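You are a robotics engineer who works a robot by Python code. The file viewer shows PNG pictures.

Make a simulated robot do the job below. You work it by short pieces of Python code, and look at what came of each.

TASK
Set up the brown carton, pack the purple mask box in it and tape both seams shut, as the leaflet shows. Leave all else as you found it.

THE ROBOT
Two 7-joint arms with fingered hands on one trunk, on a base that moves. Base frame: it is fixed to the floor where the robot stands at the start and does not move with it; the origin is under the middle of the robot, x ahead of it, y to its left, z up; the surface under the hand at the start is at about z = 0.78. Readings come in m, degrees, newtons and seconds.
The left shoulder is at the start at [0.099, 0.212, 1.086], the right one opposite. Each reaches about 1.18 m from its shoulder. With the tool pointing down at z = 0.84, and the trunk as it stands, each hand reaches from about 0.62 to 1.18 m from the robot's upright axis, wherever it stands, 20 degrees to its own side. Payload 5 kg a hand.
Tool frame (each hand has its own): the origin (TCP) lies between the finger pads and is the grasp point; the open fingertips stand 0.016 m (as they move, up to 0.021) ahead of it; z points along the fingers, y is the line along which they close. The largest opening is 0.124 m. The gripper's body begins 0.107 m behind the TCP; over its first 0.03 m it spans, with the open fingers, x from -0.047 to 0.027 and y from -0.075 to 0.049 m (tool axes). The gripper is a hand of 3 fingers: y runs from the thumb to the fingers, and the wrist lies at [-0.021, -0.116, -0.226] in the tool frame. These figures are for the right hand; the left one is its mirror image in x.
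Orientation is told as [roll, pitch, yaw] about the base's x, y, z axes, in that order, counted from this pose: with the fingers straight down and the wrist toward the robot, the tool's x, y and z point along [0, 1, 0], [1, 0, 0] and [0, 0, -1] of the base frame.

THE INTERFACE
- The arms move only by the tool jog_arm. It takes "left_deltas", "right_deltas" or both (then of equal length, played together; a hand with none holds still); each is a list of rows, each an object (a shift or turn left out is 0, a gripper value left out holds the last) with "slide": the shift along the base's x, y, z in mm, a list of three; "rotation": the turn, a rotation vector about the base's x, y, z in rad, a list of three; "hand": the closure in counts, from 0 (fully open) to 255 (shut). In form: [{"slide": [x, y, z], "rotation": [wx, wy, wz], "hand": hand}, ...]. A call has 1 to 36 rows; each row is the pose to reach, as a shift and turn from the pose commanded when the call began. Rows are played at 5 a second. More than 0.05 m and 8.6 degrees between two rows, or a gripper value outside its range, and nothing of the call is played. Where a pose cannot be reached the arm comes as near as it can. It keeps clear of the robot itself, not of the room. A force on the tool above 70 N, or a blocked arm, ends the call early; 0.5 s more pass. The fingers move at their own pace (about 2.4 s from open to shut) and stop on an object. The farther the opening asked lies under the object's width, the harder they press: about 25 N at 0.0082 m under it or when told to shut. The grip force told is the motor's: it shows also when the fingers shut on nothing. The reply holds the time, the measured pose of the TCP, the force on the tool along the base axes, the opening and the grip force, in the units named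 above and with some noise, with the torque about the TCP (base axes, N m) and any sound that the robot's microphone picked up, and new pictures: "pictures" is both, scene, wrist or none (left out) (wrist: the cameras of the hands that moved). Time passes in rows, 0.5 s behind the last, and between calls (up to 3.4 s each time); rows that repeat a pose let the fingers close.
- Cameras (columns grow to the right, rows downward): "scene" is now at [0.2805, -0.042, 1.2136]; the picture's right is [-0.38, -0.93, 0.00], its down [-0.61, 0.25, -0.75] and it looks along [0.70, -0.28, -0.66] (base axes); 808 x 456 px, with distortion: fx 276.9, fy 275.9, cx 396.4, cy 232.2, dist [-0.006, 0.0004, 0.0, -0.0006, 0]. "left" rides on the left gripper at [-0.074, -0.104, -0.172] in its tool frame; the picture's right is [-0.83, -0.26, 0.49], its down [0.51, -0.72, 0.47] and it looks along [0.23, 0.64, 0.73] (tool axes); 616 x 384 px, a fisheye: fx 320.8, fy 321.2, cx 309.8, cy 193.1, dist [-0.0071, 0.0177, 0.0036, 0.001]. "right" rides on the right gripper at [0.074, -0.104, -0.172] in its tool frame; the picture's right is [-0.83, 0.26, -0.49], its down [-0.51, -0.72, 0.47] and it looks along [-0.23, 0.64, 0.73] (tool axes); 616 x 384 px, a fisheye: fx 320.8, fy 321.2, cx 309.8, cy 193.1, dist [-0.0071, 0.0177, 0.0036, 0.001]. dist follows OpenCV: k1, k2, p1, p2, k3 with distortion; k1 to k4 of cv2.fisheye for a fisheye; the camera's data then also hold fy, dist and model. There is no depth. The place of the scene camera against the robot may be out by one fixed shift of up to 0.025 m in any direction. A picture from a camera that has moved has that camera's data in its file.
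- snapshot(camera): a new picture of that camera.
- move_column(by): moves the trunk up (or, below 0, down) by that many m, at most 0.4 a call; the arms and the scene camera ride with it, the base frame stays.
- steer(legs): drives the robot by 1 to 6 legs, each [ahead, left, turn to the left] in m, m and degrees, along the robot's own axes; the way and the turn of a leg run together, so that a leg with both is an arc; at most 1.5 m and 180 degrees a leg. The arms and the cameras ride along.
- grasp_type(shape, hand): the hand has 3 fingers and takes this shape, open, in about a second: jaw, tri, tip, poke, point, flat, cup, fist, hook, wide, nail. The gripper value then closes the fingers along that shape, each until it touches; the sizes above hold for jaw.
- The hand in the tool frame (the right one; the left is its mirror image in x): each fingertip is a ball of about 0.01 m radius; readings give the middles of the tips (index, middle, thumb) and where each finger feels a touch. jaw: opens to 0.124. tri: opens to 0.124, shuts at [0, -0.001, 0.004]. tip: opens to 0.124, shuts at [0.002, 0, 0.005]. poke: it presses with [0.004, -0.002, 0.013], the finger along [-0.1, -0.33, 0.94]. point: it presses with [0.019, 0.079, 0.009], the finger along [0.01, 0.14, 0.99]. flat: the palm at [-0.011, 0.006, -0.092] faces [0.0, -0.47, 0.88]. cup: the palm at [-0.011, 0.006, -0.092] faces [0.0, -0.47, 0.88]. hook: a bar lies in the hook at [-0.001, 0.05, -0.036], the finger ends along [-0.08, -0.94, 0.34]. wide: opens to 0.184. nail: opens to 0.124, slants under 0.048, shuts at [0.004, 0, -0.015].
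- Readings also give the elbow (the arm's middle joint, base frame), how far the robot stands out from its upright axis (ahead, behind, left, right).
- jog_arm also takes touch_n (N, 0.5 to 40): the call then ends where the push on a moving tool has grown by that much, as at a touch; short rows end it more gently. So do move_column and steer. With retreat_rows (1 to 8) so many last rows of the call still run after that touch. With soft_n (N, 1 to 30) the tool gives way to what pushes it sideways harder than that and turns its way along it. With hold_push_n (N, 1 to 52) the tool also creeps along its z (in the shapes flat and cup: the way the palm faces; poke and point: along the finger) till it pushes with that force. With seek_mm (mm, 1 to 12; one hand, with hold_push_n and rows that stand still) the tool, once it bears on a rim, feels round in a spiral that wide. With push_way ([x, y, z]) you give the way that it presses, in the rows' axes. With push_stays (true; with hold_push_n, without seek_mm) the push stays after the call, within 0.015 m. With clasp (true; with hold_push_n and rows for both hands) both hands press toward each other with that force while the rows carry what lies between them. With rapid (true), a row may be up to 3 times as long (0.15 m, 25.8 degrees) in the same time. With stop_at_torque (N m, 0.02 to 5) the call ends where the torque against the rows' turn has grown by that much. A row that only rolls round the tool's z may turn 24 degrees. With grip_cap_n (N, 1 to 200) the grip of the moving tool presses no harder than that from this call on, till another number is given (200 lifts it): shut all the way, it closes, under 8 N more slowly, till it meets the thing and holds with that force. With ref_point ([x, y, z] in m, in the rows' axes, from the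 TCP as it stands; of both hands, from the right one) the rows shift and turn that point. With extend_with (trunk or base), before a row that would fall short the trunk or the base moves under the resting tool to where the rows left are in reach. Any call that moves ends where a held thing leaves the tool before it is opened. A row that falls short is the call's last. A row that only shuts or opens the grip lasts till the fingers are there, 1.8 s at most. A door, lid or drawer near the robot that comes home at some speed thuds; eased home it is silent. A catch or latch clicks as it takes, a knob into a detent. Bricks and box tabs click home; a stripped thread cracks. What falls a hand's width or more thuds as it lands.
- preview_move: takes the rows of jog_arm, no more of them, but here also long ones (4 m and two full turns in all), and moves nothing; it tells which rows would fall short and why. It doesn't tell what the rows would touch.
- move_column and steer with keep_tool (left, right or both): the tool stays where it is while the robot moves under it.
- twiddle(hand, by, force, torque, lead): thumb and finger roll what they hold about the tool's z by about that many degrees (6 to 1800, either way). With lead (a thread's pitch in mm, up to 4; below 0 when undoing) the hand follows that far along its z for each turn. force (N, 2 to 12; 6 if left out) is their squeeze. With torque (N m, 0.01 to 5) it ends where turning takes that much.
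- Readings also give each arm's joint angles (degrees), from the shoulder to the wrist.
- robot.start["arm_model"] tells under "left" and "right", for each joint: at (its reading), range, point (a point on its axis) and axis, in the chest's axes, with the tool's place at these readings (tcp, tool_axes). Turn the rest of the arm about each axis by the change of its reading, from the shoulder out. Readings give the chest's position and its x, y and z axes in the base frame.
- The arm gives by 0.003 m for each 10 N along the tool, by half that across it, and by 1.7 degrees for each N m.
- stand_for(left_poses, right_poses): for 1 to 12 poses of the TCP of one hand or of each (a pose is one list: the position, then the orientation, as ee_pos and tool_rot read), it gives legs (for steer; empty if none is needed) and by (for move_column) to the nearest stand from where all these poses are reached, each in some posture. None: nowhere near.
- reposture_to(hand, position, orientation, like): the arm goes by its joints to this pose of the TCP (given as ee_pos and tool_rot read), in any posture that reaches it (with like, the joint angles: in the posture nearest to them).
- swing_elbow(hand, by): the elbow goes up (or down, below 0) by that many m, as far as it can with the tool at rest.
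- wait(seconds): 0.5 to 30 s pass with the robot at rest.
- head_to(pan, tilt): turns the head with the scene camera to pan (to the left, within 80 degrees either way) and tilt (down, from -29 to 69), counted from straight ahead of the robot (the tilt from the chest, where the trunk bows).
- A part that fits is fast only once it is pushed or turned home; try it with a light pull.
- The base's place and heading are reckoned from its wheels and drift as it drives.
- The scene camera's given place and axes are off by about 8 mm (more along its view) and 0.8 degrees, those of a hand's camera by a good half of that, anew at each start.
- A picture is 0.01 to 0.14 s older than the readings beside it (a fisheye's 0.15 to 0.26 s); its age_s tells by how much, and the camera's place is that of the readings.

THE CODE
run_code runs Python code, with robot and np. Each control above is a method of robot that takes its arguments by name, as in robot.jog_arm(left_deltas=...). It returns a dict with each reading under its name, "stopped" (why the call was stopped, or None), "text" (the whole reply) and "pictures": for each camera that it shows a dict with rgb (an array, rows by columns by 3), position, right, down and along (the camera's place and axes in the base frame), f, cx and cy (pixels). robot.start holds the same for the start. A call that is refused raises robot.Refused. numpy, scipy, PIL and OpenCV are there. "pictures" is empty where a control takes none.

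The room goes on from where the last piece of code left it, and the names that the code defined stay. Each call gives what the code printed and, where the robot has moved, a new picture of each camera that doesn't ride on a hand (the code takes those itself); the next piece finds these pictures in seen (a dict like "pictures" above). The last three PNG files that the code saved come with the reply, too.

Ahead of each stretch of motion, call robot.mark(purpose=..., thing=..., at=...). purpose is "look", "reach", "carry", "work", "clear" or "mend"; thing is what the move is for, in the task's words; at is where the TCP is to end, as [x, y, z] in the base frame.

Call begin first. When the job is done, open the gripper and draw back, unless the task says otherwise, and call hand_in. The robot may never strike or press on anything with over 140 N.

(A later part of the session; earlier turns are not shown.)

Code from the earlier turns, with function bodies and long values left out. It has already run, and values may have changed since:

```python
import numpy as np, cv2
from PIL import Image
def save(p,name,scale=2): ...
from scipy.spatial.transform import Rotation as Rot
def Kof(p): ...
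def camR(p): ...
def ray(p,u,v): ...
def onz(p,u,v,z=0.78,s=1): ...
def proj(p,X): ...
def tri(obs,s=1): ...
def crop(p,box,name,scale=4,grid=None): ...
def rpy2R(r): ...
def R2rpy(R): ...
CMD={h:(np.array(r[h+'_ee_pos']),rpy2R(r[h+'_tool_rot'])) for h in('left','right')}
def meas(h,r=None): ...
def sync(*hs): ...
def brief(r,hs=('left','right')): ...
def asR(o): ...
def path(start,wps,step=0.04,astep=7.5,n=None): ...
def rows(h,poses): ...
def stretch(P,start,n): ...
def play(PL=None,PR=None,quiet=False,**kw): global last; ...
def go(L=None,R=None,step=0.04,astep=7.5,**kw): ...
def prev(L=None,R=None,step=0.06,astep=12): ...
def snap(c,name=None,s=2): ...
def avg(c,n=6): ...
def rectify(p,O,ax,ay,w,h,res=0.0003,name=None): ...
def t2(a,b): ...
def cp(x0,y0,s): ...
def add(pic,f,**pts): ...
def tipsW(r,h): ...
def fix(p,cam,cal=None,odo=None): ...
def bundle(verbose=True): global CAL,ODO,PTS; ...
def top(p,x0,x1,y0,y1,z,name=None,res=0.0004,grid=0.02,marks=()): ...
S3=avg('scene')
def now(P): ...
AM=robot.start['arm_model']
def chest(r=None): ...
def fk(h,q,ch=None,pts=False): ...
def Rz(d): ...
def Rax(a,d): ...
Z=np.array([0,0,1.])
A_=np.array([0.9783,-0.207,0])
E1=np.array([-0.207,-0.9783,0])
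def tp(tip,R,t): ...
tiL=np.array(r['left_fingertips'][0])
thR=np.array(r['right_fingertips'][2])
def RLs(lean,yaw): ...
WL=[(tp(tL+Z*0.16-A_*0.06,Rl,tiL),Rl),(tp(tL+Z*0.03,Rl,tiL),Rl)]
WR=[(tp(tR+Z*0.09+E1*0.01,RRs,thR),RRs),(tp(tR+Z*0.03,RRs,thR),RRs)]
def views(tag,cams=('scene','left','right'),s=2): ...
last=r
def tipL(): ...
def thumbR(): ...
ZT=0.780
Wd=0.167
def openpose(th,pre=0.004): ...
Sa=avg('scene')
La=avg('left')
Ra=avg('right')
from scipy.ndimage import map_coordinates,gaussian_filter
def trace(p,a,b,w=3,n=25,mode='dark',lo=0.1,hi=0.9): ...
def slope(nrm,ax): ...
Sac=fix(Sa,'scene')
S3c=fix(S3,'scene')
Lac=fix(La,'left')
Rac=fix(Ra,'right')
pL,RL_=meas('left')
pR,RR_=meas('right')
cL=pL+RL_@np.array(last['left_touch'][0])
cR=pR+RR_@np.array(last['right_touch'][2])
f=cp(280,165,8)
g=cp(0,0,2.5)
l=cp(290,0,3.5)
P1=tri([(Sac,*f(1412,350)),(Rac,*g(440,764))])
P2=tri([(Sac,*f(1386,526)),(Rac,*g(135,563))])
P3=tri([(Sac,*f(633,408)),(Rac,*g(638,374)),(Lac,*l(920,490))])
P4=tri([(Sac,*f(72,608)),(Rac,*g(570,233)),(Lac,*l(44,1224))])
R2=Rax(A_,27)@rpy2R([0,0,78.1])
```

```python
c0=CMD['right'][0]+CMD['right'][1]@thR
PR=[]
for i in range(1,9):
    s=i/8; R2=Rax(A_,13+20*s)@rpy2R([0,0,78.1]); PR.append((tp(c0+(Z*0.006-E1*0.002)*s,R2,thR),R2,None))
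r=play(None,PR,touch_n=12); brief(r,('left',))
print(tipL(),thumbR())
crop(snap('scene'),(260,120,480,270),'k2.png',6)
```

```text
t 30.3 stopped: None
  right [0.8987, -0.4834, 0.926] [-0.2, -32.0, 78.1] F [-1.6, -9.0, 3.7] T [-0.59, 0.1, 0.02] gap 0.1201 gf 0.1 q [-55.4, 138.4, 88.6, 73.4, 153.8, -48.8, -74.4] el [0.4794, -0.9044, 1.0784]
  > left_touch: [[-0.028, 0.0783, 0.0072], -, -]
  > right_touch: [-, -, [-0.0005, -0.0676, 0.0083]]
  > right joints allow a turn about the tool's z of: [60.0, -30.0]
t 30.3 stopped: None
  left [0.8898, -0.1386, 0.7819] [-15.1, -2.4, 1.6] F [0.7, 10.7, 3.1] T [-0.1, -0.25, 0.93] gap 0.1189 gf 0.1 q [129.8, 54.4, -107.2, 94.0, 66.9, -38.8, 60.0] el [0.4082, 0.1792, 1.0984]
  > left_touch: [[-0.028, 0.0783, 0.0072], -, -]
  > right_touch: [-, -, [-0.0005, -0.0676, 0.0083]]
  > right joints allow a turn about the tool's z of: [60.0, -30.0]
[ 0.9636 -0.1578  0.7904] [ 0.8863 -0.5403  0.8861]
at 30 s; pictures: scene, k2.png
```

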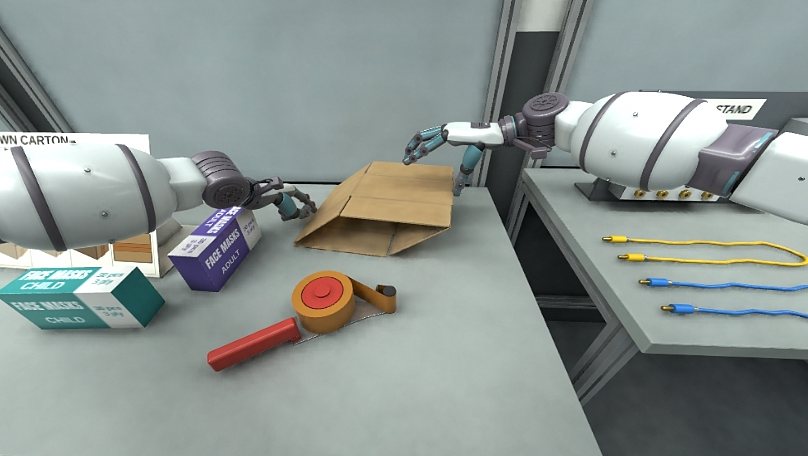

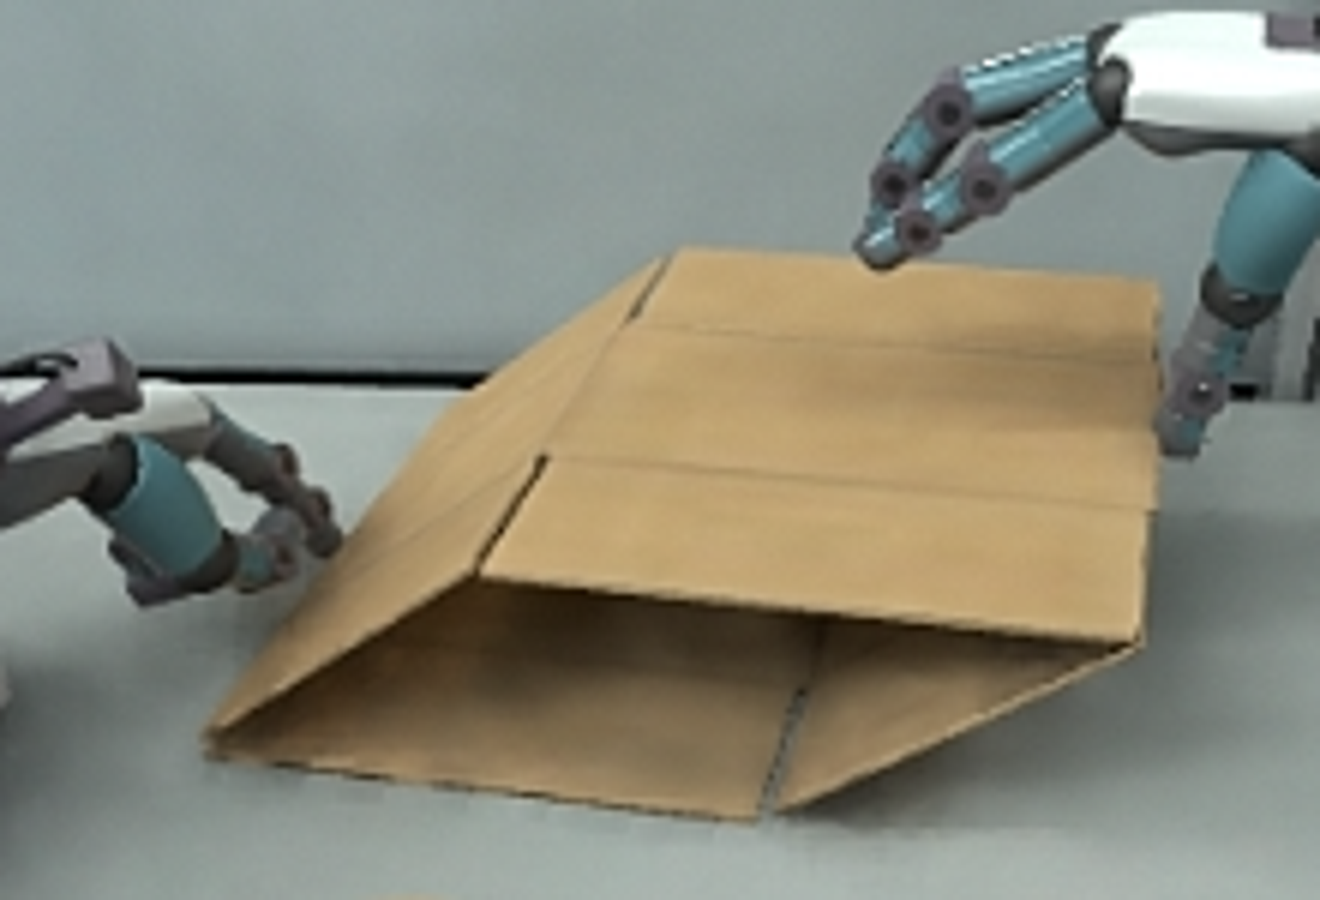

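```python
cL0=CMD['left'][0]+CMD['left'][1]@tiL; cR0=CMD['right'][0]+CMD['right'][1]@thR
def open2(th):
    s=(th-37)/(90-37)
    Rl_=RLs(15.3+17*s,-1.2-6*min(s,1)); Rr=Rax(A_,33-20*min(s,1.25))@rpy2R([0,0,78.1])
    d=Wd*(np.cos(np.radians(37))-np.cos(np.radians(th))); dz=Wd*(np.sin(np.radians(th))-np.sin(np.radians(37)))+0.005*min(s,1.2)
    return (tp(cL0+E1*d*0.6+Z*0.001*min(s,1),Rl_,tiL),Rl_,None),(tp(cR0-E1*d*0.4+Z*dz,Rr,thR),Rr,None)
seq=[open2(t) for t in np.linspace(37,90,15)[1:]]
_=robot.preview_move(left_deltas=rows('left',[s[0] for s in seq]),right_deltas=rows('right',[s[1] for s in seq])); print(_['text'])
if 'every row' in _['text']:
    r=play([s[0] for s in seq],[s[1] for s in seq])
    print(tipL(),thumbR())
    crop(snap('scene'),(260,100,500,280),'k2.png',5); V=views('a',('left',))
```

```text
right hand would fall short: row 12, 13, 14 (row 12: joint 2 at its end (1 is at the shoulder); short by 0.005 m and 1.0 degrees; another posture of the arm reaches the last pose; with extend_with the robot looks for a place from which the rows are in reach)
left fingertips at the last pose, as now bent (base frame): [[0.944, -0.242, 0.79], [0.867, -0.168, 0.828], [0.907, -0.223, 0.818]]
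right fingertips at the last pose, as now bent (base frame): [[0.917, -0.348, 0.985], [0.942, -0.352, 0.984], [0.897, -0.486, 0.954]]
at 30 s; pictures: scene
```

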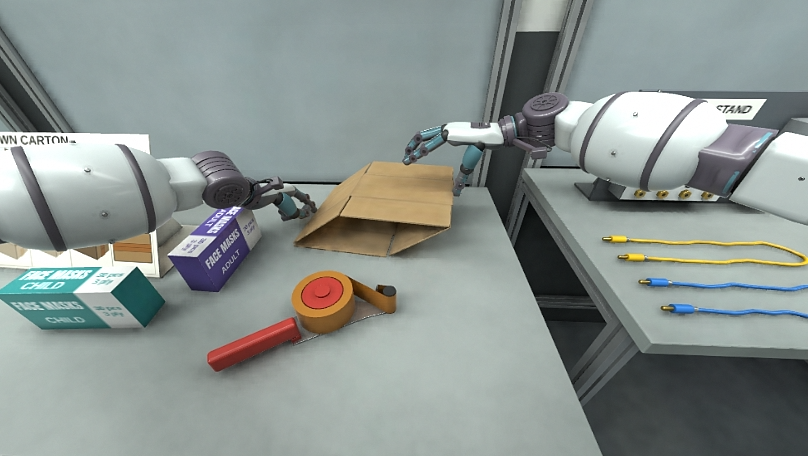

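```python
def open2(th,share=0.2,back=0.04,dlean=17):
    s=(th-37)/(90-37)
    Rl_=RLs(15.3+17*s,-1.2-6*min(s,1)); Rr=Rax(A_,33-dlean*min(s,1.25))@rpy2R([0,0,78.1])
    d=Wd*(np.cos(np.radians(37))-np.cos(np.radians(th))); dz=Wd*(np.sin(np.radians(th))-np.sin(np.radians(37)))+0.005*min(s,1.2)
    b=-A_*back*s
    return (tp(cL0+E1*d*(1-share)+b+Z*0.001*min(s,1),Rl_,tiL),Rl_,None),(tp(cR0-E1*d*share+b+Z*dz,Rr,thR),Rr,None)
for kw in (dict(share=0.2,back=0.0),dict(share=0.0,back=0.0),dict(share=0.2,back=0.03),dict(share=0.3,back=0.04)):
    seq=[open2(t,**kw) for t in np.linspace(37,125,25)[1:]]
    _=robot.preview_move(left_deltas=rows('left',[s[0] for s in seq]),right_deltas=rows('right',[s[1] for s in seq])); print(kw,_['text'])
```

```text
{'share': 0.2, 'back': 0.0} right hand would fall short: row 17, 18, 19, 20, 21, 22, 23, 24 (row 17: joint 2 at its end (1 is at the shoulder); short by 0.004 m and 1.0 degrees; another posture of the arm reaches the last pose; with extend_with the robot looks for a place from which the rows are in reach)
left fingertips at the last pose, as now bent (base frame): [[0.922, -0.343, 0.79], [0.847, -0.263, 0.817], [0.887, -0.319, 0.816]]
right fingertips at the last pose, as now bent (base frame): [[0.915, -0.355, 0.952], [0.94, -0.359, 0.952], [0.896, -0.493, 0.924]]
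{'share': 0.0, 'back': 0.0} every row is in reach
left fingertips at the last pose, as now bent (base frame): [[0.913, -0.388, 0.79], [0.837, -0.307, 0.817], [0.878, -0.363, 0.816]]
right fingertips at the last pose, as now bent (base frame): [[0.906, -0.4, 0.952], [0.931, -0.404, 0.952], [0.886, -0.538, 0.924]]
{'share': 0.2, 'back': 0.03} every row is in reach
left fingertips at the last pose, as now bent (base frame): [[0.874, -0.333, 0.79], [0.798, -0.252, 0.817], [0.838, -0.308, 0.816]]
right fingertips at the last pose, as now bent (base frame): [[0.867, -0.345, 0.952], [0.892, -0.349, 0.952], [0.847, -0.483, 0.924]]
{'share': 0.3, 'back': 0.04} every row is in reach
left fingertips at the last pose, as now bent (base frame): [[0.862, -0.307, 0.79], [0.787, -0.226, 0.817], [0.827, -0.282, 0.816]]
right fingertips at the last pose, as now bent (base frame): [[0.855, -0.319, 0.952], [0.88, -0.323, 0.952], [0.836, -0.457, 0.924]]
at 30 s; pictures: scene
```

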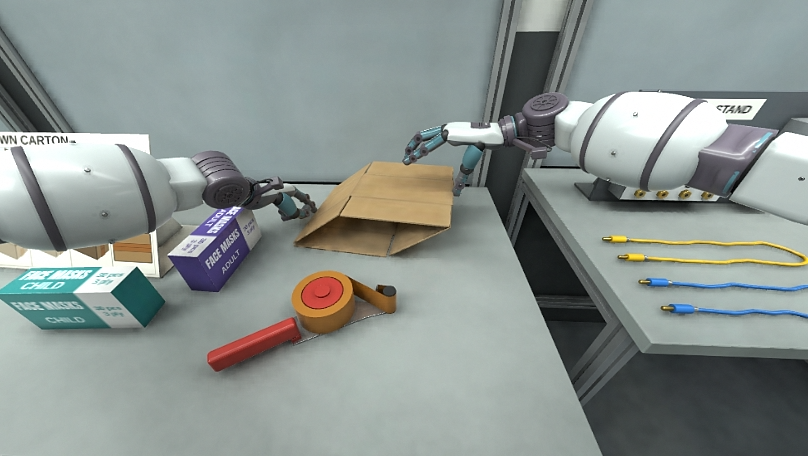

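```python
KW=dict(share=0.12,back=0.015)
seq=[open2(t,**KW) for t in np.linspace(37,125,25)[1:]]
_=robot.preview_move(left_deltas=rows('left',[s[0] for s in seq]),right_deltas=rows('right',[s[1] for s in seq])); print(_['text'])
if 'every row' in _['text']:
    seq=[open2(t,**KW) for t in np.linspace(37,90,15)[1:]]
    r=play([s[0] for s in seq],[s[1] for s in seq])
    print(tipL(),thumbR())
    crop(snap('scene'),(260,100,500,280),'k2.png',5); V=views('a',('left',))
```

```text
every row is in reach
left fingertips at the last pose, as now bent (base frame): [[0.894, -0.356, 0.79], [0.819, -0.275, 0.817], [0.859, -0.331, 0.816]]
right fingertips at the last pose, as now bent (base frame): [[0.887, -0.368, 0.952], [0.912, -0.372, 0.952], [0.868, -0.506, 0.924]]
t 33.6 stopped: None
  left [0.8506, -0.2499, 0.7765] [-32.5, -1.6, -4.9] F [-0.2, 1.3, 0.2] T [-0.04, -0.03, 0.12] gap 0.1189 gf 0.1 q [124.2, 53.0, -104.4, 97.4, 77.0, -26.0, 57.8] el [0.4181, 0.1726, 1.0693]
  right [0.8887, -0.4522, 0.9773] [0.1, -16.0, 78.1] F [-1.0, -1.6, 1.1] T [-0.05, 0.04, -0.01] gap 0.1139 gf 0.0 q [-43.0, 144.0, 79.9, 74.1, 141.1, -52.3, -56.2] el [0.5012, -0.8655, 1.161]
  > left_touch: [[-0.0256, 0.0779, 0.0055], -, -]
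  > right_touch: [-, -, [0.0007, -0.0583, 0.0065]]
  > left joints allow a turn about the tool's z of: [0.0, -160.0]
  > right joints allow a turn about the tool's z of: [40.0, -10.0]
[ 0.9257 -0.2726  0.7889] [ 0.8749 -0.5153  0.9571]
at 34 s; pictures: scene, k2.png, l_a.png
```

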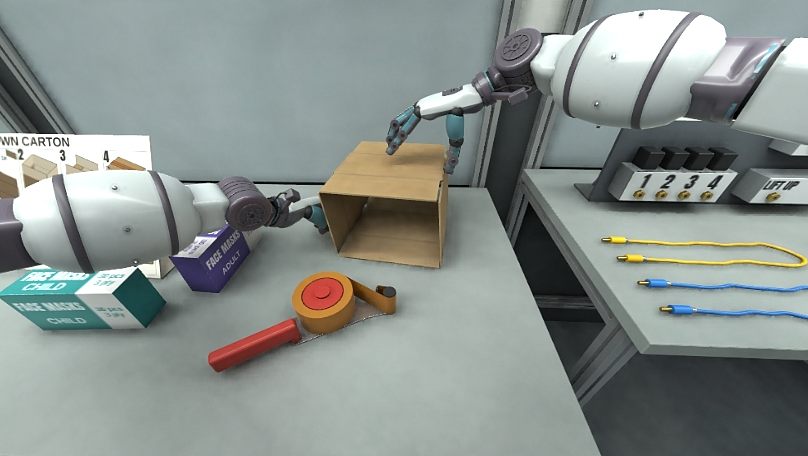

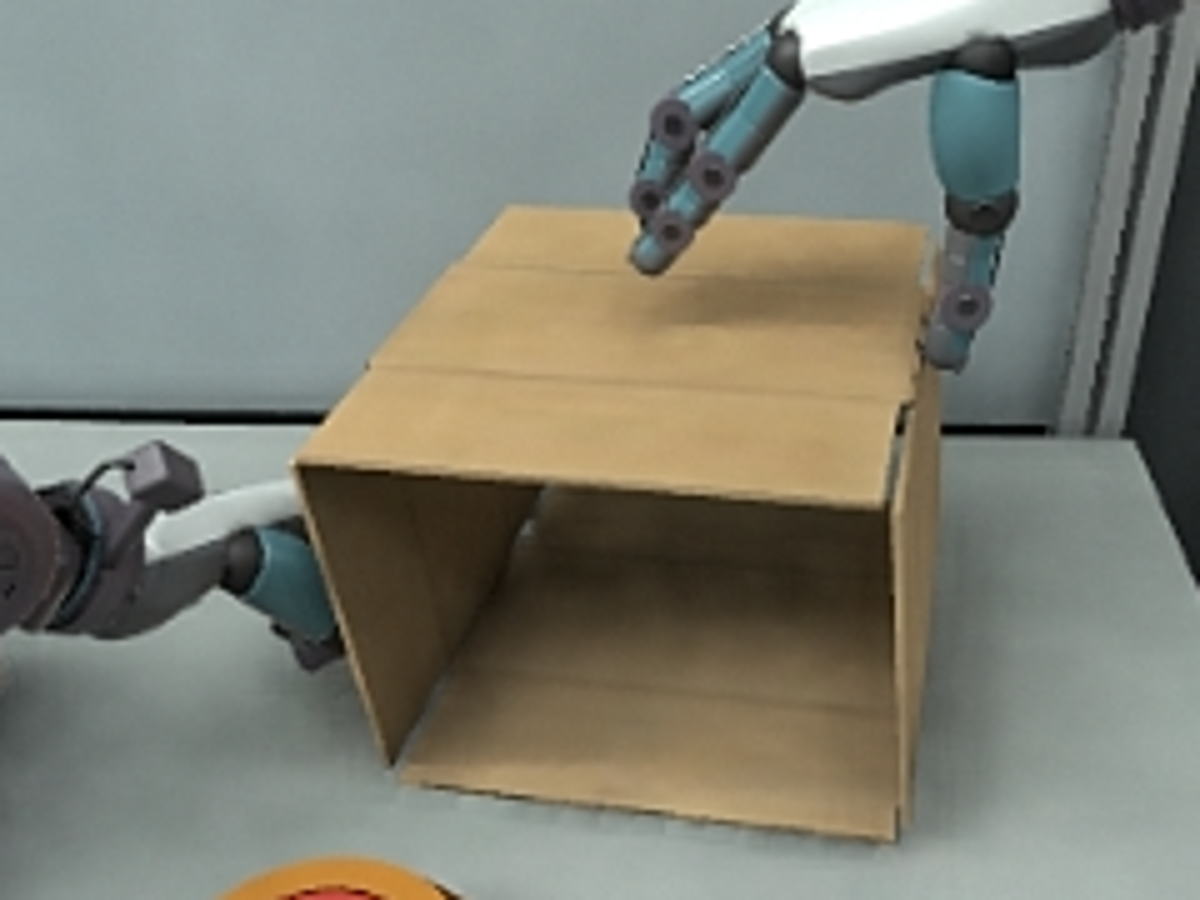

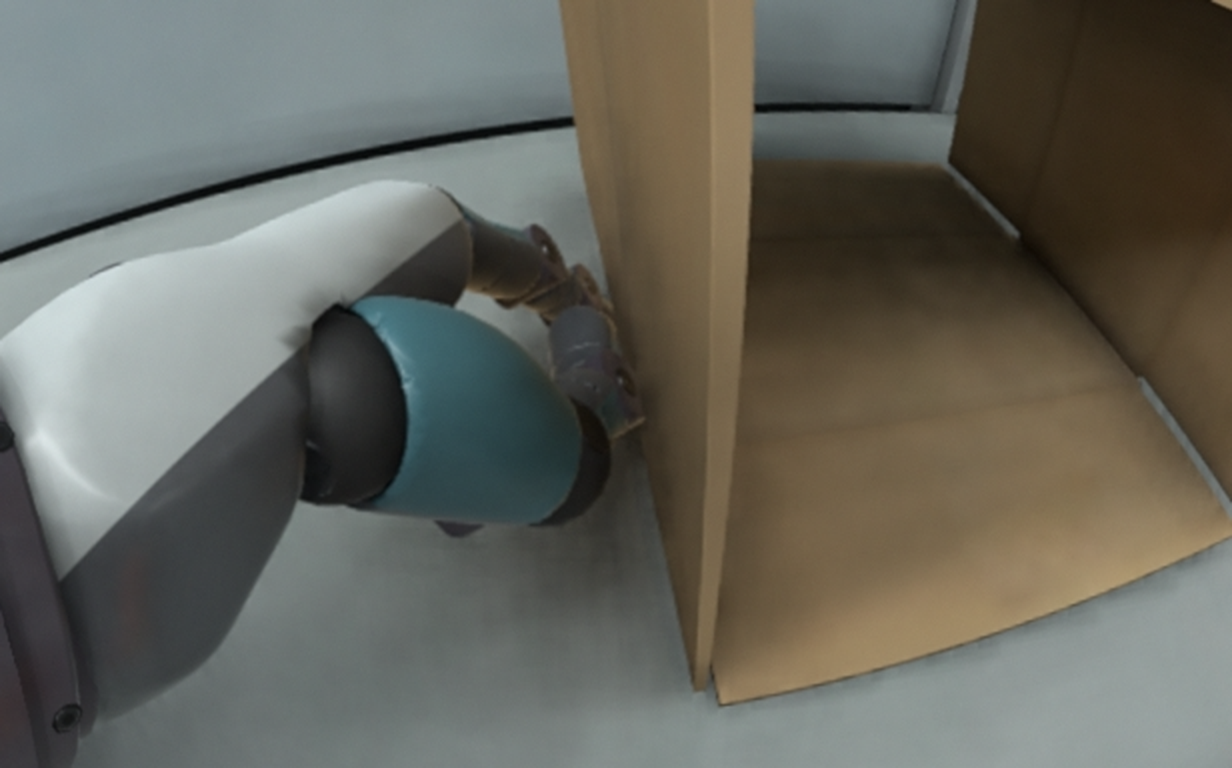

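```python
def open3(th):
    l,r_=open2(th,**KW); s=np.clip((th-90)/20,0,1)
    c=l[0]+l[1]@tiL; Rl_=RLs(32.3+6*s,-7.2-14*s)
    return (tp(c,Rl_,tiL),Rl_,None),r_
seq=[open3(t) for t in (93,96,99,102,105,108,110,110)]
_=robot.preview_move(left_deltas=rows('left',[s[0] for s in seq]),right_deltas=rows('right',[s[1] for s in seq])); print(_['text'])
def tubeangle(name='k2.png'):
    p=snap('scene'); crop(p,(280,120,480,280),name,6,10); return fix(p,'scene')
if 'every row' in _['text']:
    r=play([s[0] for s in seq],[s[1] for s in seq])
    P110=tubeangle()
```

```text
every row is in reach
left fingertips at the last pose, as now bent (base frame): [[0.908, -0.322, 0.79], [0.841, -0.231, 0.809], [0.871, -0.293, 0.81]]
right fingertips at the last pose, as now bent (base frame): [[0.891, -0.373, 0.972], [0.915, -0.377, 0.972], [0.87, -0.508, 0.946]]
t 39.0 stopped: None
  left [0.8443, -0.2853, 0.7703] [-38.1, -9.9, -15.7] F [-0.4, 0.8, -2.6] T [0.04, 0.12, 0.12] gap 0.0001 gf 0.1 q [114.4, 52.5, -95.5, 94.0, 103.3, -18.4, 20.7] el [0.4141, 0.1694, 1.0245]
  right [0.8851, -0.4447, 0.9615] [0.1, -11.9, 78.0] F [-0.5, -1.6, 0.3] T [-0.1, 0.0, -0.01] gap 0.1132 gf 0.0 q [-41.9, 146.0, 77.3, 73.9, 138.8, -52.6, -53.5] el [0.5095, -0.8506, 1.1684]
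  > left_touch: [[-0.0255, 0.083, 0.0059], -, -]
  > right_touch: [-, -, [0.0008, -0.0624, 0.0079]]
  > left joints allow a turn about the tool's z of: [0.0, 0.0]
  > right joints allow a turn about the tool's z of: [40.0, 0.0]
  > the left forearm leant on something, up to 31 N
at 39 s; pictures: scene, k2.png
```

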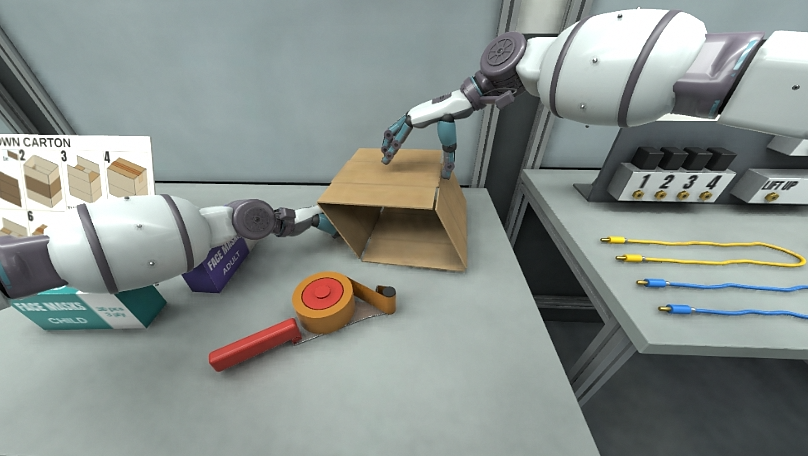

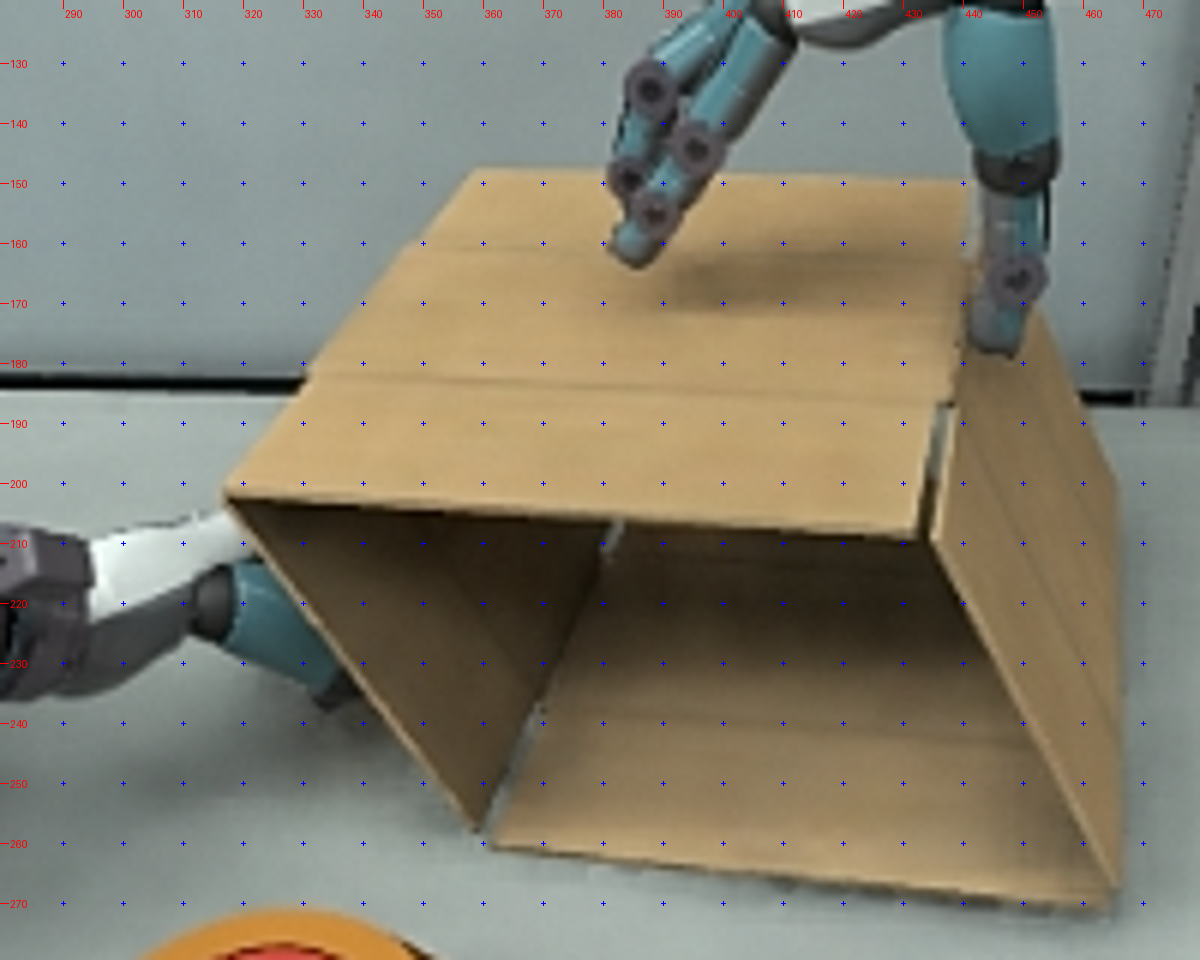

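```python
robot.mark(purpose='mend',thing='brown carton',at=[0.85,-0.25,0.78])
seq=[]
for t,ln,yw in ((107,35,-15),(103,32,-9),(99,30,-7),(95,27,-6),(91,25,-5),(87,23,-5),(83,22,-5)):
    l,r_=open2(t,**KW); c=l[0]+l[1]@tiL+Z*0.001; Rl_=RLs(ln,yw); seq.append(((tp(c,Rl_,tiL),Rl_,None),r_))
r=play([s[0] for s in seq],[s[1] for s in seq])
Pq=tubeangle()
```

```text
t 41.8 stopped: None
  left [0.8557, -0.2359, 0.7798] [-22.0, -2.1, -3.5] F [-0.4, 1.3, -0.6] T [-0.02, 0.03, 0.03] gap 0.1192 gf 0.0 q [126.2, 52.1, -104.0, 99.2, 65.7, -35.8, 64.3] el [0.4225, 0.1681, 1.0854]
  right [0.8896, -0.4568, 0.9774] [0.1, -18.2, 78.1] F [-1.0, 0.0, -0.3] T [-0.01, 0.03, 0.01] gap 0.1131 gf 0.0 q [-44.3, 143.0, 81.4, 74.1, 142.3, -51.9, -57.8] el [0.4973, -0.8713, 1.1538]
  > left_touch: [-, -, [-0.0325, 0.0095, -0.0299]]
  > right_touch: [-, -, [0.0008, -0.0575, 0.0063]]
  > left joints allow a turn about the tool's z of: [10.0, -170.0]
  > right joints allow a turn about the tool's z of: [50.0, -10.0]
  > the left forearm leant on something, up to 29 N
at 42 s; pictures: scene, k2.png
```

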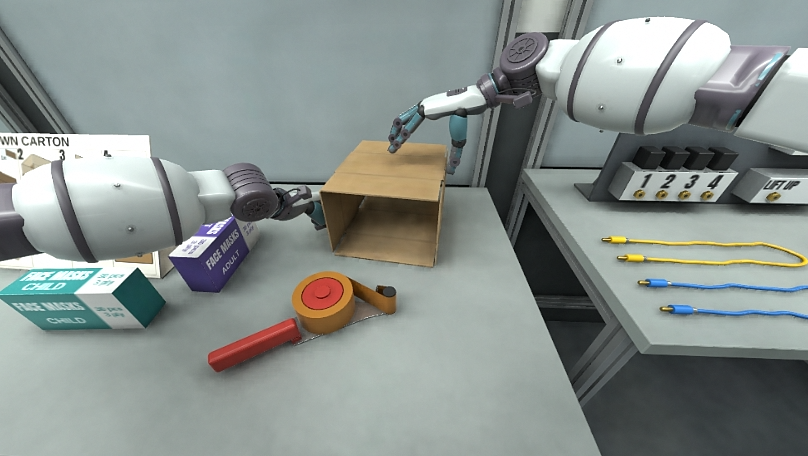

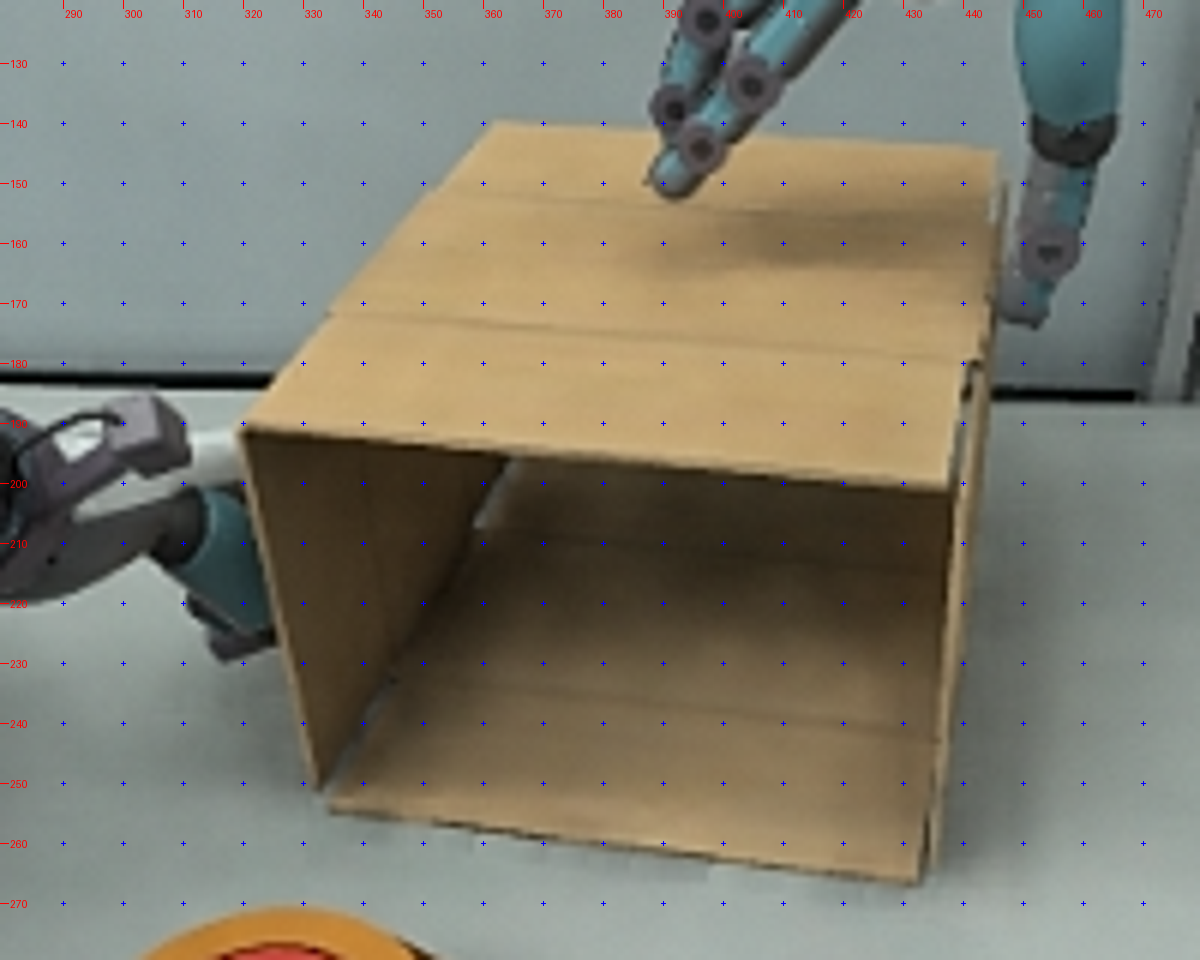

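```python
r=robot.wait(seconds=1.0); last=r; brief(r)
def onplane(p,uv,P0,n):
    d=ray(p,*uv); o=p['position']; return o+d*((np.array(P0)-o)@n)/(d@n)
def tube_from(p,bl,br,tl,tr,f):
    BLp=onz(p,*f(*bl),ZT+0.003); BRp=onz(p,*f(*br),ZT+0.003); e=(BRp-BLp)/np.linalg.norm(BRp-BLp); n=np.cross(Z,e)
    TLp=onplane(p,f(*tl),BLp,n); TRp=onplane(p,f(*tr),BLp,n); d=(TLp+TRp-BLp-BRp)/2
    print(BLp,BRp,TLp,TRp,'theta',np.degrees(np.arctan2(d[2],d@e)),'len',np.linalg.norm(BRp-BLp),np.linalg.norm(d),'yaw',np.degrees(np.arctan2(n[1],n[0])))
f=cp(280,120,6)
tube_from(P110,(490,845),(1110,905),(226,495),(917,535),f)
tube_from(Pq,(329,808),(922,882),(246,430),(948,488),f)
# overlay the arm model
from PIL import ImageDraw
def armspheres(h,q,ch=None):
    P,Rt,J,A=fk(h,q,ch,pts=True); e=np.array(J[3]); w=J[5]; ax=A[4]; 
    S=[(e,0.065)]
    for d,rr in ((0.26,0.07),(0.20,0.088),(0.15,0.085),(0.08,0.05)): S.append((w+ax*d*np.sign((e-w)@ax),rr))
    S+= [(w,0.055)]
    return S,P,Rt,J,A
p=Pq; I=Image.fromarray(p['rgb']).resize((1616,912),Image.LANCZOS); d=ImageDraw.Draw(I)
for h in('left','right'):
    S,P,Rt,J,A=armspheres(h,last[h+'_joint angles'])
    for c,rr in S:
        v=c-p['position']; v/=np.linalg.norm(v); a=np.cross(v,Z); a/=np.linalg.norm(a); b=np.cross(v,a)
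        uv=proj(p,[c+rr*(a*np.cos(t)+b*np.sin(t)) for t in np.linspace(0,6.283,30)])*2+0.5
        d.line([tuple(x) for x in uv],fill=(255,0,0))
I.save('k1.png')
```

```text
t 44.9 stopped: None
  left [0.8557, -0.2358, 0.7794] [-22.0, -2.1, -3.5] F [-0.4, -0.3, -1.0] T [-0.03, 0.0, 0.0] gap 0.1192 gf 0.1 q [126.2, 52.1, -104.0, 99.2, 65.7, -35.8, 64.3] el [0.423, 0.1686, 1.0825]
  right [0.8897, -0.4567, 0.9772] [0.0, -18.2, 78.1] F [-0.2, -0.5, 0.5] T [0.02, -0.04, 0.02] gap 0.1131 gf 0.0 q [-44.3, 143.0, 81.4, 74.1, 142.3, -52.0, -57.9] el [0.4973, -0.8713, 1.1538]
  > left_mean force: [0.16, 1.05, -0.16]
  > left_touch: [-, -, [-0.0329, 0.0097, -0.0297]]
  > right_mean force: [0.08, -1.02, -0.11]
  > right_touch: [-, -, [0.0019, -0.0585, 0.0063]]
[ 0.7607 -0.3116  0.783 ] [ 0.7229 -0.545   0.783 ] [ 0.7732 -0.2341  0.9352] [ 0.7361 -0.4638  0.9389] theta 117.55755555713557 len 0.23646190184679186 0.17372326585797676 yaw -9.185149080931174
[ 0.7826 -0.2455  0.783 ] [ 0.736  -0.4758  0.783 ] [ 0.7833 -0.2421  0.9531] [ 0.7369 -0.4715  0.9548] theta 91.32214786508783 len 0.2349127901357457 0.17098730500872822 yaw -11.44116542415863
at 45 s; pictures: scene, k1.png
```

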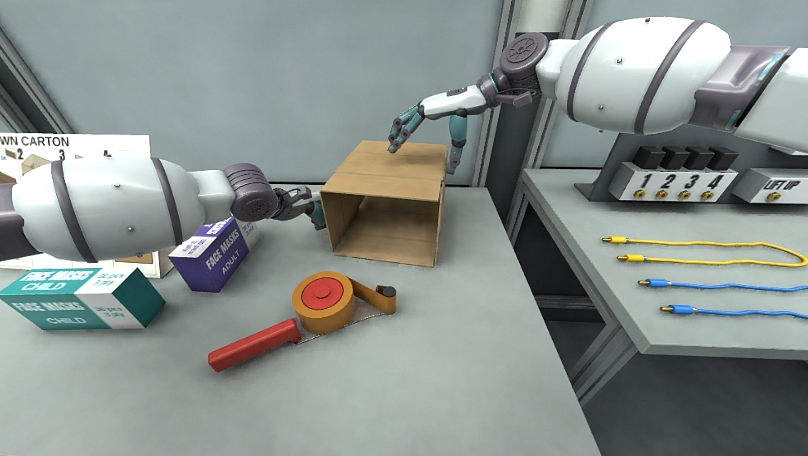

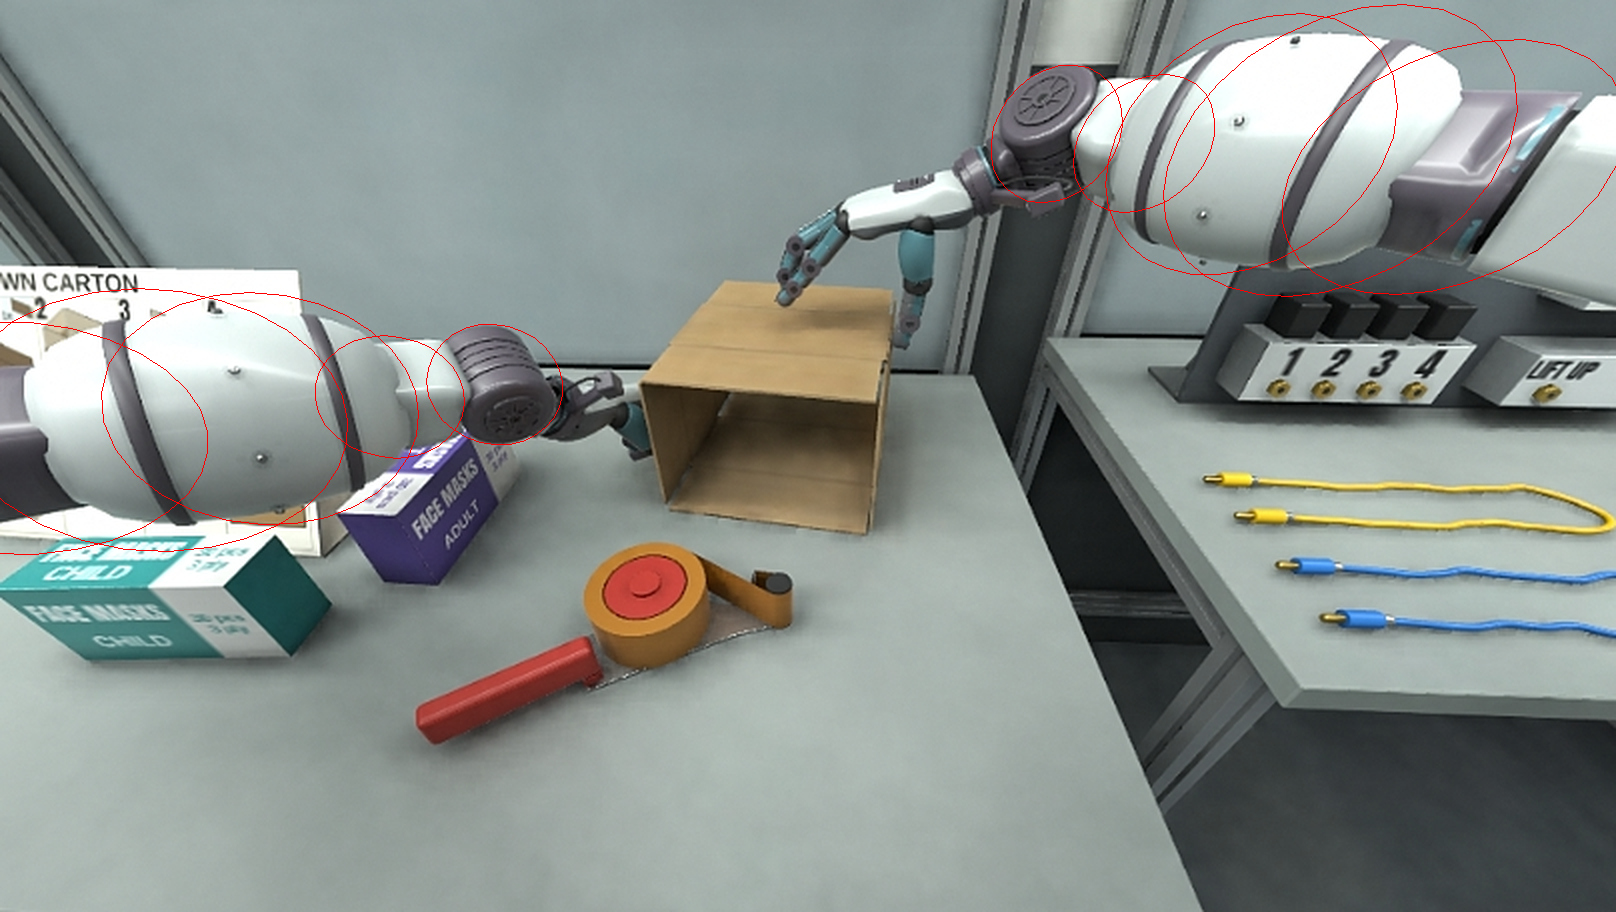

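```python
LIM=np.array(AM['left']['range'])
AMn={h:(np.array(AM[h]['point']),np.array([np.array(a)/np.linalg.norm(a) for a in AM[h]['axis']]),np.array(AM[h]['at']),np.array(AM[h]['tcp']),np.array(AM[h]['tool_axes']).T) for h in AM}
def rod(a,t):
    K=np.array([[0,-a[2],a[1]],[a[2],0,-a[0]],[-a[1],a[0],0]]); return np.eye(3)+np.sin(t)*K+(1-np.cos(t))*K@K
def fk(h,q,ch=None,pts=False):
    pt,ax,at,tcp,ta=AMn[h]; c,C=ch or chest(); R=C.copy(); t=c.copy(); J=np.zeros((7,3)); A=np.zeros((7,3))
    for i in range(7):
        J[i]=R@pt[i]+t; A[i]=R@ax[i]; Ri=rod(ax[i],np.radians(q[i]-at[i])); t=R@(pt[i]-Ri@pt[i])+t; R=R@Ri
    P=R@tcp+t; Rt=R@ta
    return (P,Rt,J,A) if pts else (P,Rt)
def ikstep(h,q,P,R,ch=None,w=np.ones(7),it=6,null=0.0,qn=None):
    q=np.array(q,float)
    for _ in range(it):
        p,Rt,J,A=fk(h,q,ch,True); e=np.r_[P-p,Rot.from_matrix(R@Rt.T).as_rotvec()*0.3]
        Jm=np.r_[np.cross(A,p-J).T,A.T*0.3]; ww=w.copy()
        for k in range(2):
            Wi=np.diag(1/ww); Jp=Wi@Jm.T@np.linalg.inv(Jm@Wi@Jm.T+1e-5*np.eye(6)); dq=np.degrees(Jp@e)
            bad=((q+dq<LIM[:,0]+1)&(dq<0))|((q+dq>LIM[:,1]-1)&(dq>0))
            if not bad.any(): break
            ww=np.where(bad,1e5,ww)
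        if null and _==0: dq=dq+(np.eye(7)-Jp@Jm)@(null*((LIM.mean(1) if qn is None else qn)-q))
        m=np.abs(dq).max(); q=np.clip(q+dq*min(1,12/max(m,1e-9)),LIM[:,0],LIM[:,1])
        if np.linalg.norm(e)<2e-4: break
    p,Rt=fk(h,q,ch); return q,np.linalg.norm(P-p)+0.3*np.linalg.norm(Rot.from_matrix(R@Rt.T).as_rotvec())
def simpath(h,q,poses,ch=None,**kw):
    o=[]
    for p in poses:
        q,e=ikstep(h,q,p[0],p[1],ch,**kw); o.append((q,e))
    return o
ch3=(np.array([0.0895,-0.396,1.098]),chest(robot.start)[1]); ch0=chest(robot.start)
tests=[('left',[97.0,40.1,-41.3,134.2,51.6,-115.2,63.7],[([0.60,0.47,1.0],[0,-20,0])],[87.0,109.6,-46.2,133.5,64.2,-39.3,48.7],ch0),
('left',[87.0,109.6,-46.1,133.6,64.1,-39.5,48.8],WL,[92.5,48.1,-47.9,95.2,45.7,-72.8,42.8],ch3),
('right',[35.2,123.5,-7.1,126.1,84.6,-35.4,48.8],WR,[-49.2,143.1,74.7,72.1,142.7,-48.9,-65.6],ch3),
('left',[129.8,54.4,-107.2,94.0,66.9,-38.8,60.0],[([0.8506,-0.2499,0.7765],[-32.5,-1.6,-4.9])],[124.2,53.0,-104.4,97.4,77.0,-26.0,57.8],ch3),
('left',[124.2,53.0,-104.4,97.4,77.0,-26.0,57.8],[([0.8443,-0.2853,0.7703],[-38.1,-9.9,-15.7])],[114.4,52.5,-95.5,94.0,103.3,-18.4,20.7],ch3)]
for w,null in ((np.ones(7),0),(np.ones(7),0.01),(np.array([4,4,2,2,1,1,1.]),0)):
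    print(w,null)
    for h,q0,W,q1,ch in tests:
        o=simpath(h,q0,path(fk(h,q0,ch),W,0.01,2),ch,w=w,null=null); print('  ',(o[-1][0]-q1).round(0),round(o[-1][1],4))
print(last['chest position'],last['chest axes'],last['trunk travel left (down, up)'])
```

```text
[1. 1. 1. 1. 1. 1. 1.] 0
   [-14.   6.   9.   0.  -2.   8.   6.] 0.0
   [ 0.  0. -1.  1. -0. -0.  1.] 0.0
   [ 2. -1. -3.  2.  3.  2. -1.] 0.0
   [ 0.  0.  0.  1. -1. -0.  1.] 0.0
   [ 2.  0. -2.  1. -1.  1.  2.] 0.0
[1. 1. 1. 1. 1. 1. 1.] 0.01
   [-56. -46.  83.   0.  -3. -40. -23.] 0.0
   [-5. -4.  9.  1. -4. -5. -4.] 0.0
   [ 0. -1.  0.  2. -1.  1.  1.] 0.0
   [-8.  1. 12.  1. -2. -6. -2.] 0.0
   [-2.  0.  3.  1. -5. -2.  4.] 0.0
[4. 4. 2. 2. 1. 1. 1.] 0
   [-15.   7.   9.   0.  -2.   8.   7.] 0.0
   [ 1.  1. -2.  1.  0.  0.  2.] 0.0
   [ 11.   3. -19.   2.  20.   5. -11.] 0.0
   [ 3. -0. -3.  1. -0.  1.  2.] 0.0
   [ 5. -0. -7.  1.  2.  3.  1.] 0.0
[0.0842, -0.3979, 1.1012] [[0.8092, -0.003, -0.5875], [0.0037, 1.0, 0.0], [0.5875, -0.0021, 0.8093]] [-0.276, 0.288]
at 45 s; pictures: none, as the robot has not moved
```

```python
def obb(c,half,yaw=0,R=None): return (np.array(c,float),np.array(half,float),Rz(yaw) if R is None else R)
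def dobb(p,o):
    d=np.abs((p-o[0])@o[2])-o[1]; return np.linalg.norm(np.maximum(d,0))+min(d.max(),0)
OB={'table':obb([0.755,0.03,0.755],[0.385,0.71,0.025],-3.5),'wall':obb([1.19,0.0,1.2],[0.02,0.75,0.6],-3.5),
    'purple':obb([0.770,-0.004,0.829],[0.096,0.03,0.049],-6),'teal':obb([0.619,0.166,0.829],[0.03,0.095,0.049],0.5),
    'leaf':obb([0.805,0.32,0.91],[0.005,0.215,0.15],R=Rz(-4.5)@Rax([0,1,0],26)),
    'roll':obb([0.622,-0.30,0.809],[0.056,0.095,0.029],0),'handle':obb([0.54,-0.162,0.805],[0.011,0.066,0.02],28.6),
    'table2':obb([0.88,-1.55,0.755],[0.35,0.66,0.025],-5),'stand2':obb([1.03,-1.3,0.92],[0.1,0.3,0.14],-5)}
def bodyspheres(h,q,ch=None):
    P,Rt,J,A=fk(h,q,ch,True); e=J[3]; w=J[5]; ax=A[4]*np.sign((e-w)@A[4]); m=1 if h=='right' else -1
    S={'elbow':(e,0.065),'upper':((e+J[1])/2,0.07),'upper2':(0.75*e+0.25*J[1],0.065),'f34':(w+ax*0.34,0.055),'f26':(w+ax*0.26,0.06),'f21':(w+ax*0.21,0.079),'f18':(w+ax*0.18,0.081),'f15':(w+ax*0.15,0.077),'f08':(w+ax*0.08,0.05),'wr1':(w+A[5]*0.02,0.048),'wr2':(w-A[5]*0.02,0.048)}
    for n,t,rr in (('flange',(-0.015,-0.075,-0.175),0.04),('palm1',(-0.005,-0.025,-0.135),0.035),('palm2',(-0.003,0.025,-0.105),0.03),('cam',(0.074,-0.104,-0.178),0.023),('brk',(0.04,-0.1,-0.19),0.02)):
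        S[n]=(P+Rt@(np.array(t)*[m,1,1]),rr)
    return S
def clear(h,q,ch=None,obs=None):
    S=bodyspheres(h,q,ch); obs=obs or OB
    return min((dobb(c,o)-rr,n,k) for n,(c,rr) in S.items() for k,o in obs.items())
def mutual(ql,qr,ch=None):
    A,B=bodyspheres('left',ql,ch),bodyspheres('right',qr,ch)
    return min((np.linalg.norm(a[0]-b[0])-a[1]-b[1],n,m) for n,a in A.items() for m,b in B.items())
def margin(q): m=np.minimum(q-LIM[:,0],LIM[:,1]-q); return round(m.min()),int(m.argmin()+1)
def densify(start,P,step=0.012,astep=3): return path(start,[(p[0],p[1]) for p in P],step,astep)
def check(PL=None,PR=None,ch=None,ql=None,qr=None,obs=None,every=0):
    out={}
    for h,P,q0 in (('left',PL,ql),('right',PR,qr)):
        if not P: continue
        q=np.array(last[h+'_joint angles'] if q0 is None else q0,float); prevp=fk(h,q,ch); qs=[]; es=[]
        for p in P:
            o=simpath(h,q,densify(prevp,[p]),ch); q=o[-1][0]; qs.append(q); es.append(o[-1][1]); prevp=(p[0],p[1])
        cl=[clear(h,x,ch,obs) for x in qs]; i=int(np.argmin([c[0] for c in cl])); mg=[margin(x) for x in qs]; j=int(np.argmin([m[0] for m in mg]))
        print(h,'n',len(P),'err %.4f@%d'%(max(es),np.argmax(es)),'clear %.3f %s-%s@%d'%(*cl[i],i),'margin',mg[j],'@',j,'qend',qs[-1].round(0),'elbow',fk(h,qs[-1],ch,True)[2][3].round(2)); out[h]=qs
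        if every:
            for k in range(0,len(qs),every): print('   ',k,qs[k].round(0),'%.3f %s-%s'%cl[k])
    a=out.get('left',[np.array(last['left_joint angles'] if ql is None else ql)]); b=out.get('right',[np.array(last['right_joint angles'] if qr is None else qr)]); n=max(len(a),len(b))
    print('mutual %.3f %s %s'%min(mutual(a[min(len(a)-1,int((k+1)*len(a)/n-1e-9))],b[min(len(b)-1,int((k+1)*len(b)/n-1e-9))],ch) for k in range(n)))
    return out
print(clear('left',[114.4,52.5,-95.5,94.0,103.3,-18.4,20.7]),clear('left',[124.2,53.0,-104.4,97.4,77.0,-26.0,57.8]),clear('left',[92.5,48.1,-47.9,95.2,45.7,-72.8,42.8]),clear('left',last['left_joint angles']))
def swivel(h,q,dz,ch=None):
    """self-motion that moves the elbow by dz"""
    q=np.array(q,float); P,R,J,A=fk(h,q,ch,True); z0=J[3][2]
    for _ in range(400):
        p,Rt,J,A=fk(h,q,ch,True); rem=z0+dz-J[3][2]
        if abs(rem)<0.003: break
        Jm=np.r_[np.cross(A,p-J).T,A.T*0.3]; n=np.linalg.svd(Jm)[2][-1]; g=(fk(h,q+n*0.1,ch,True)[2][3][2]-J[3][2])
        qn=q+n*np.sign(g*rem)*1.0
        if (qn<LIM[:,0]+1).any() or (qn>LIM[:,1]-1).any() or abs(g)<1e-6: break
        q,_e=ikstep(h,qn,P,R,ch,it=2)
    return q
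for dz in (0.1,0.2,0.3):
    q=swivel('left',last['left_joint angles'],dz); print(dz,q.round(0),fk('left',q,pts=True)[2][3],clear('left',q))
for P in ([0.85,-0.4,1.0,0,0,0],[0.85,-0.4,1.25,0,0,0],[0.8,-0.4,1.45,0,0,0]):
    print(robot.stand_for(left_poses=[P])['text'])
```

```text
(np.float64(-0.002983573959712077), 'f15', 'purple') (np.float64(0.04037790961148935), 'f15', 'purple') (np.float64(0.022754254388776596), 'f21', 'teal') (np.float64(0.060295708102507714), 'f15', 'purple')
0.1 [ 145.   46. -131.   99.   66.  -22.   77.] [0.4445 0.1363 1.1806] (np.float64(0.06672785687753183), 'palm2', 'table')
0.2 [ 154.   38. -146.   99.   59.  -13.   93.] [0.4596 0.0937 1.2422] (np.float64(0.06672786531111721), 'palm2', 'table')
0.3 [ 154.   38. -146.   99.   59.  -13.   93.] [0.4596 0.0937 1.2422] (np.float64(0.06672786531111721), 'palm2', 'table')
legs: []
by: 0.0
legs: []
by: 0.1
legs: [[0.075, -0.075, 0.0]]
by: 0.1
at 47 s; pictures: scene
```

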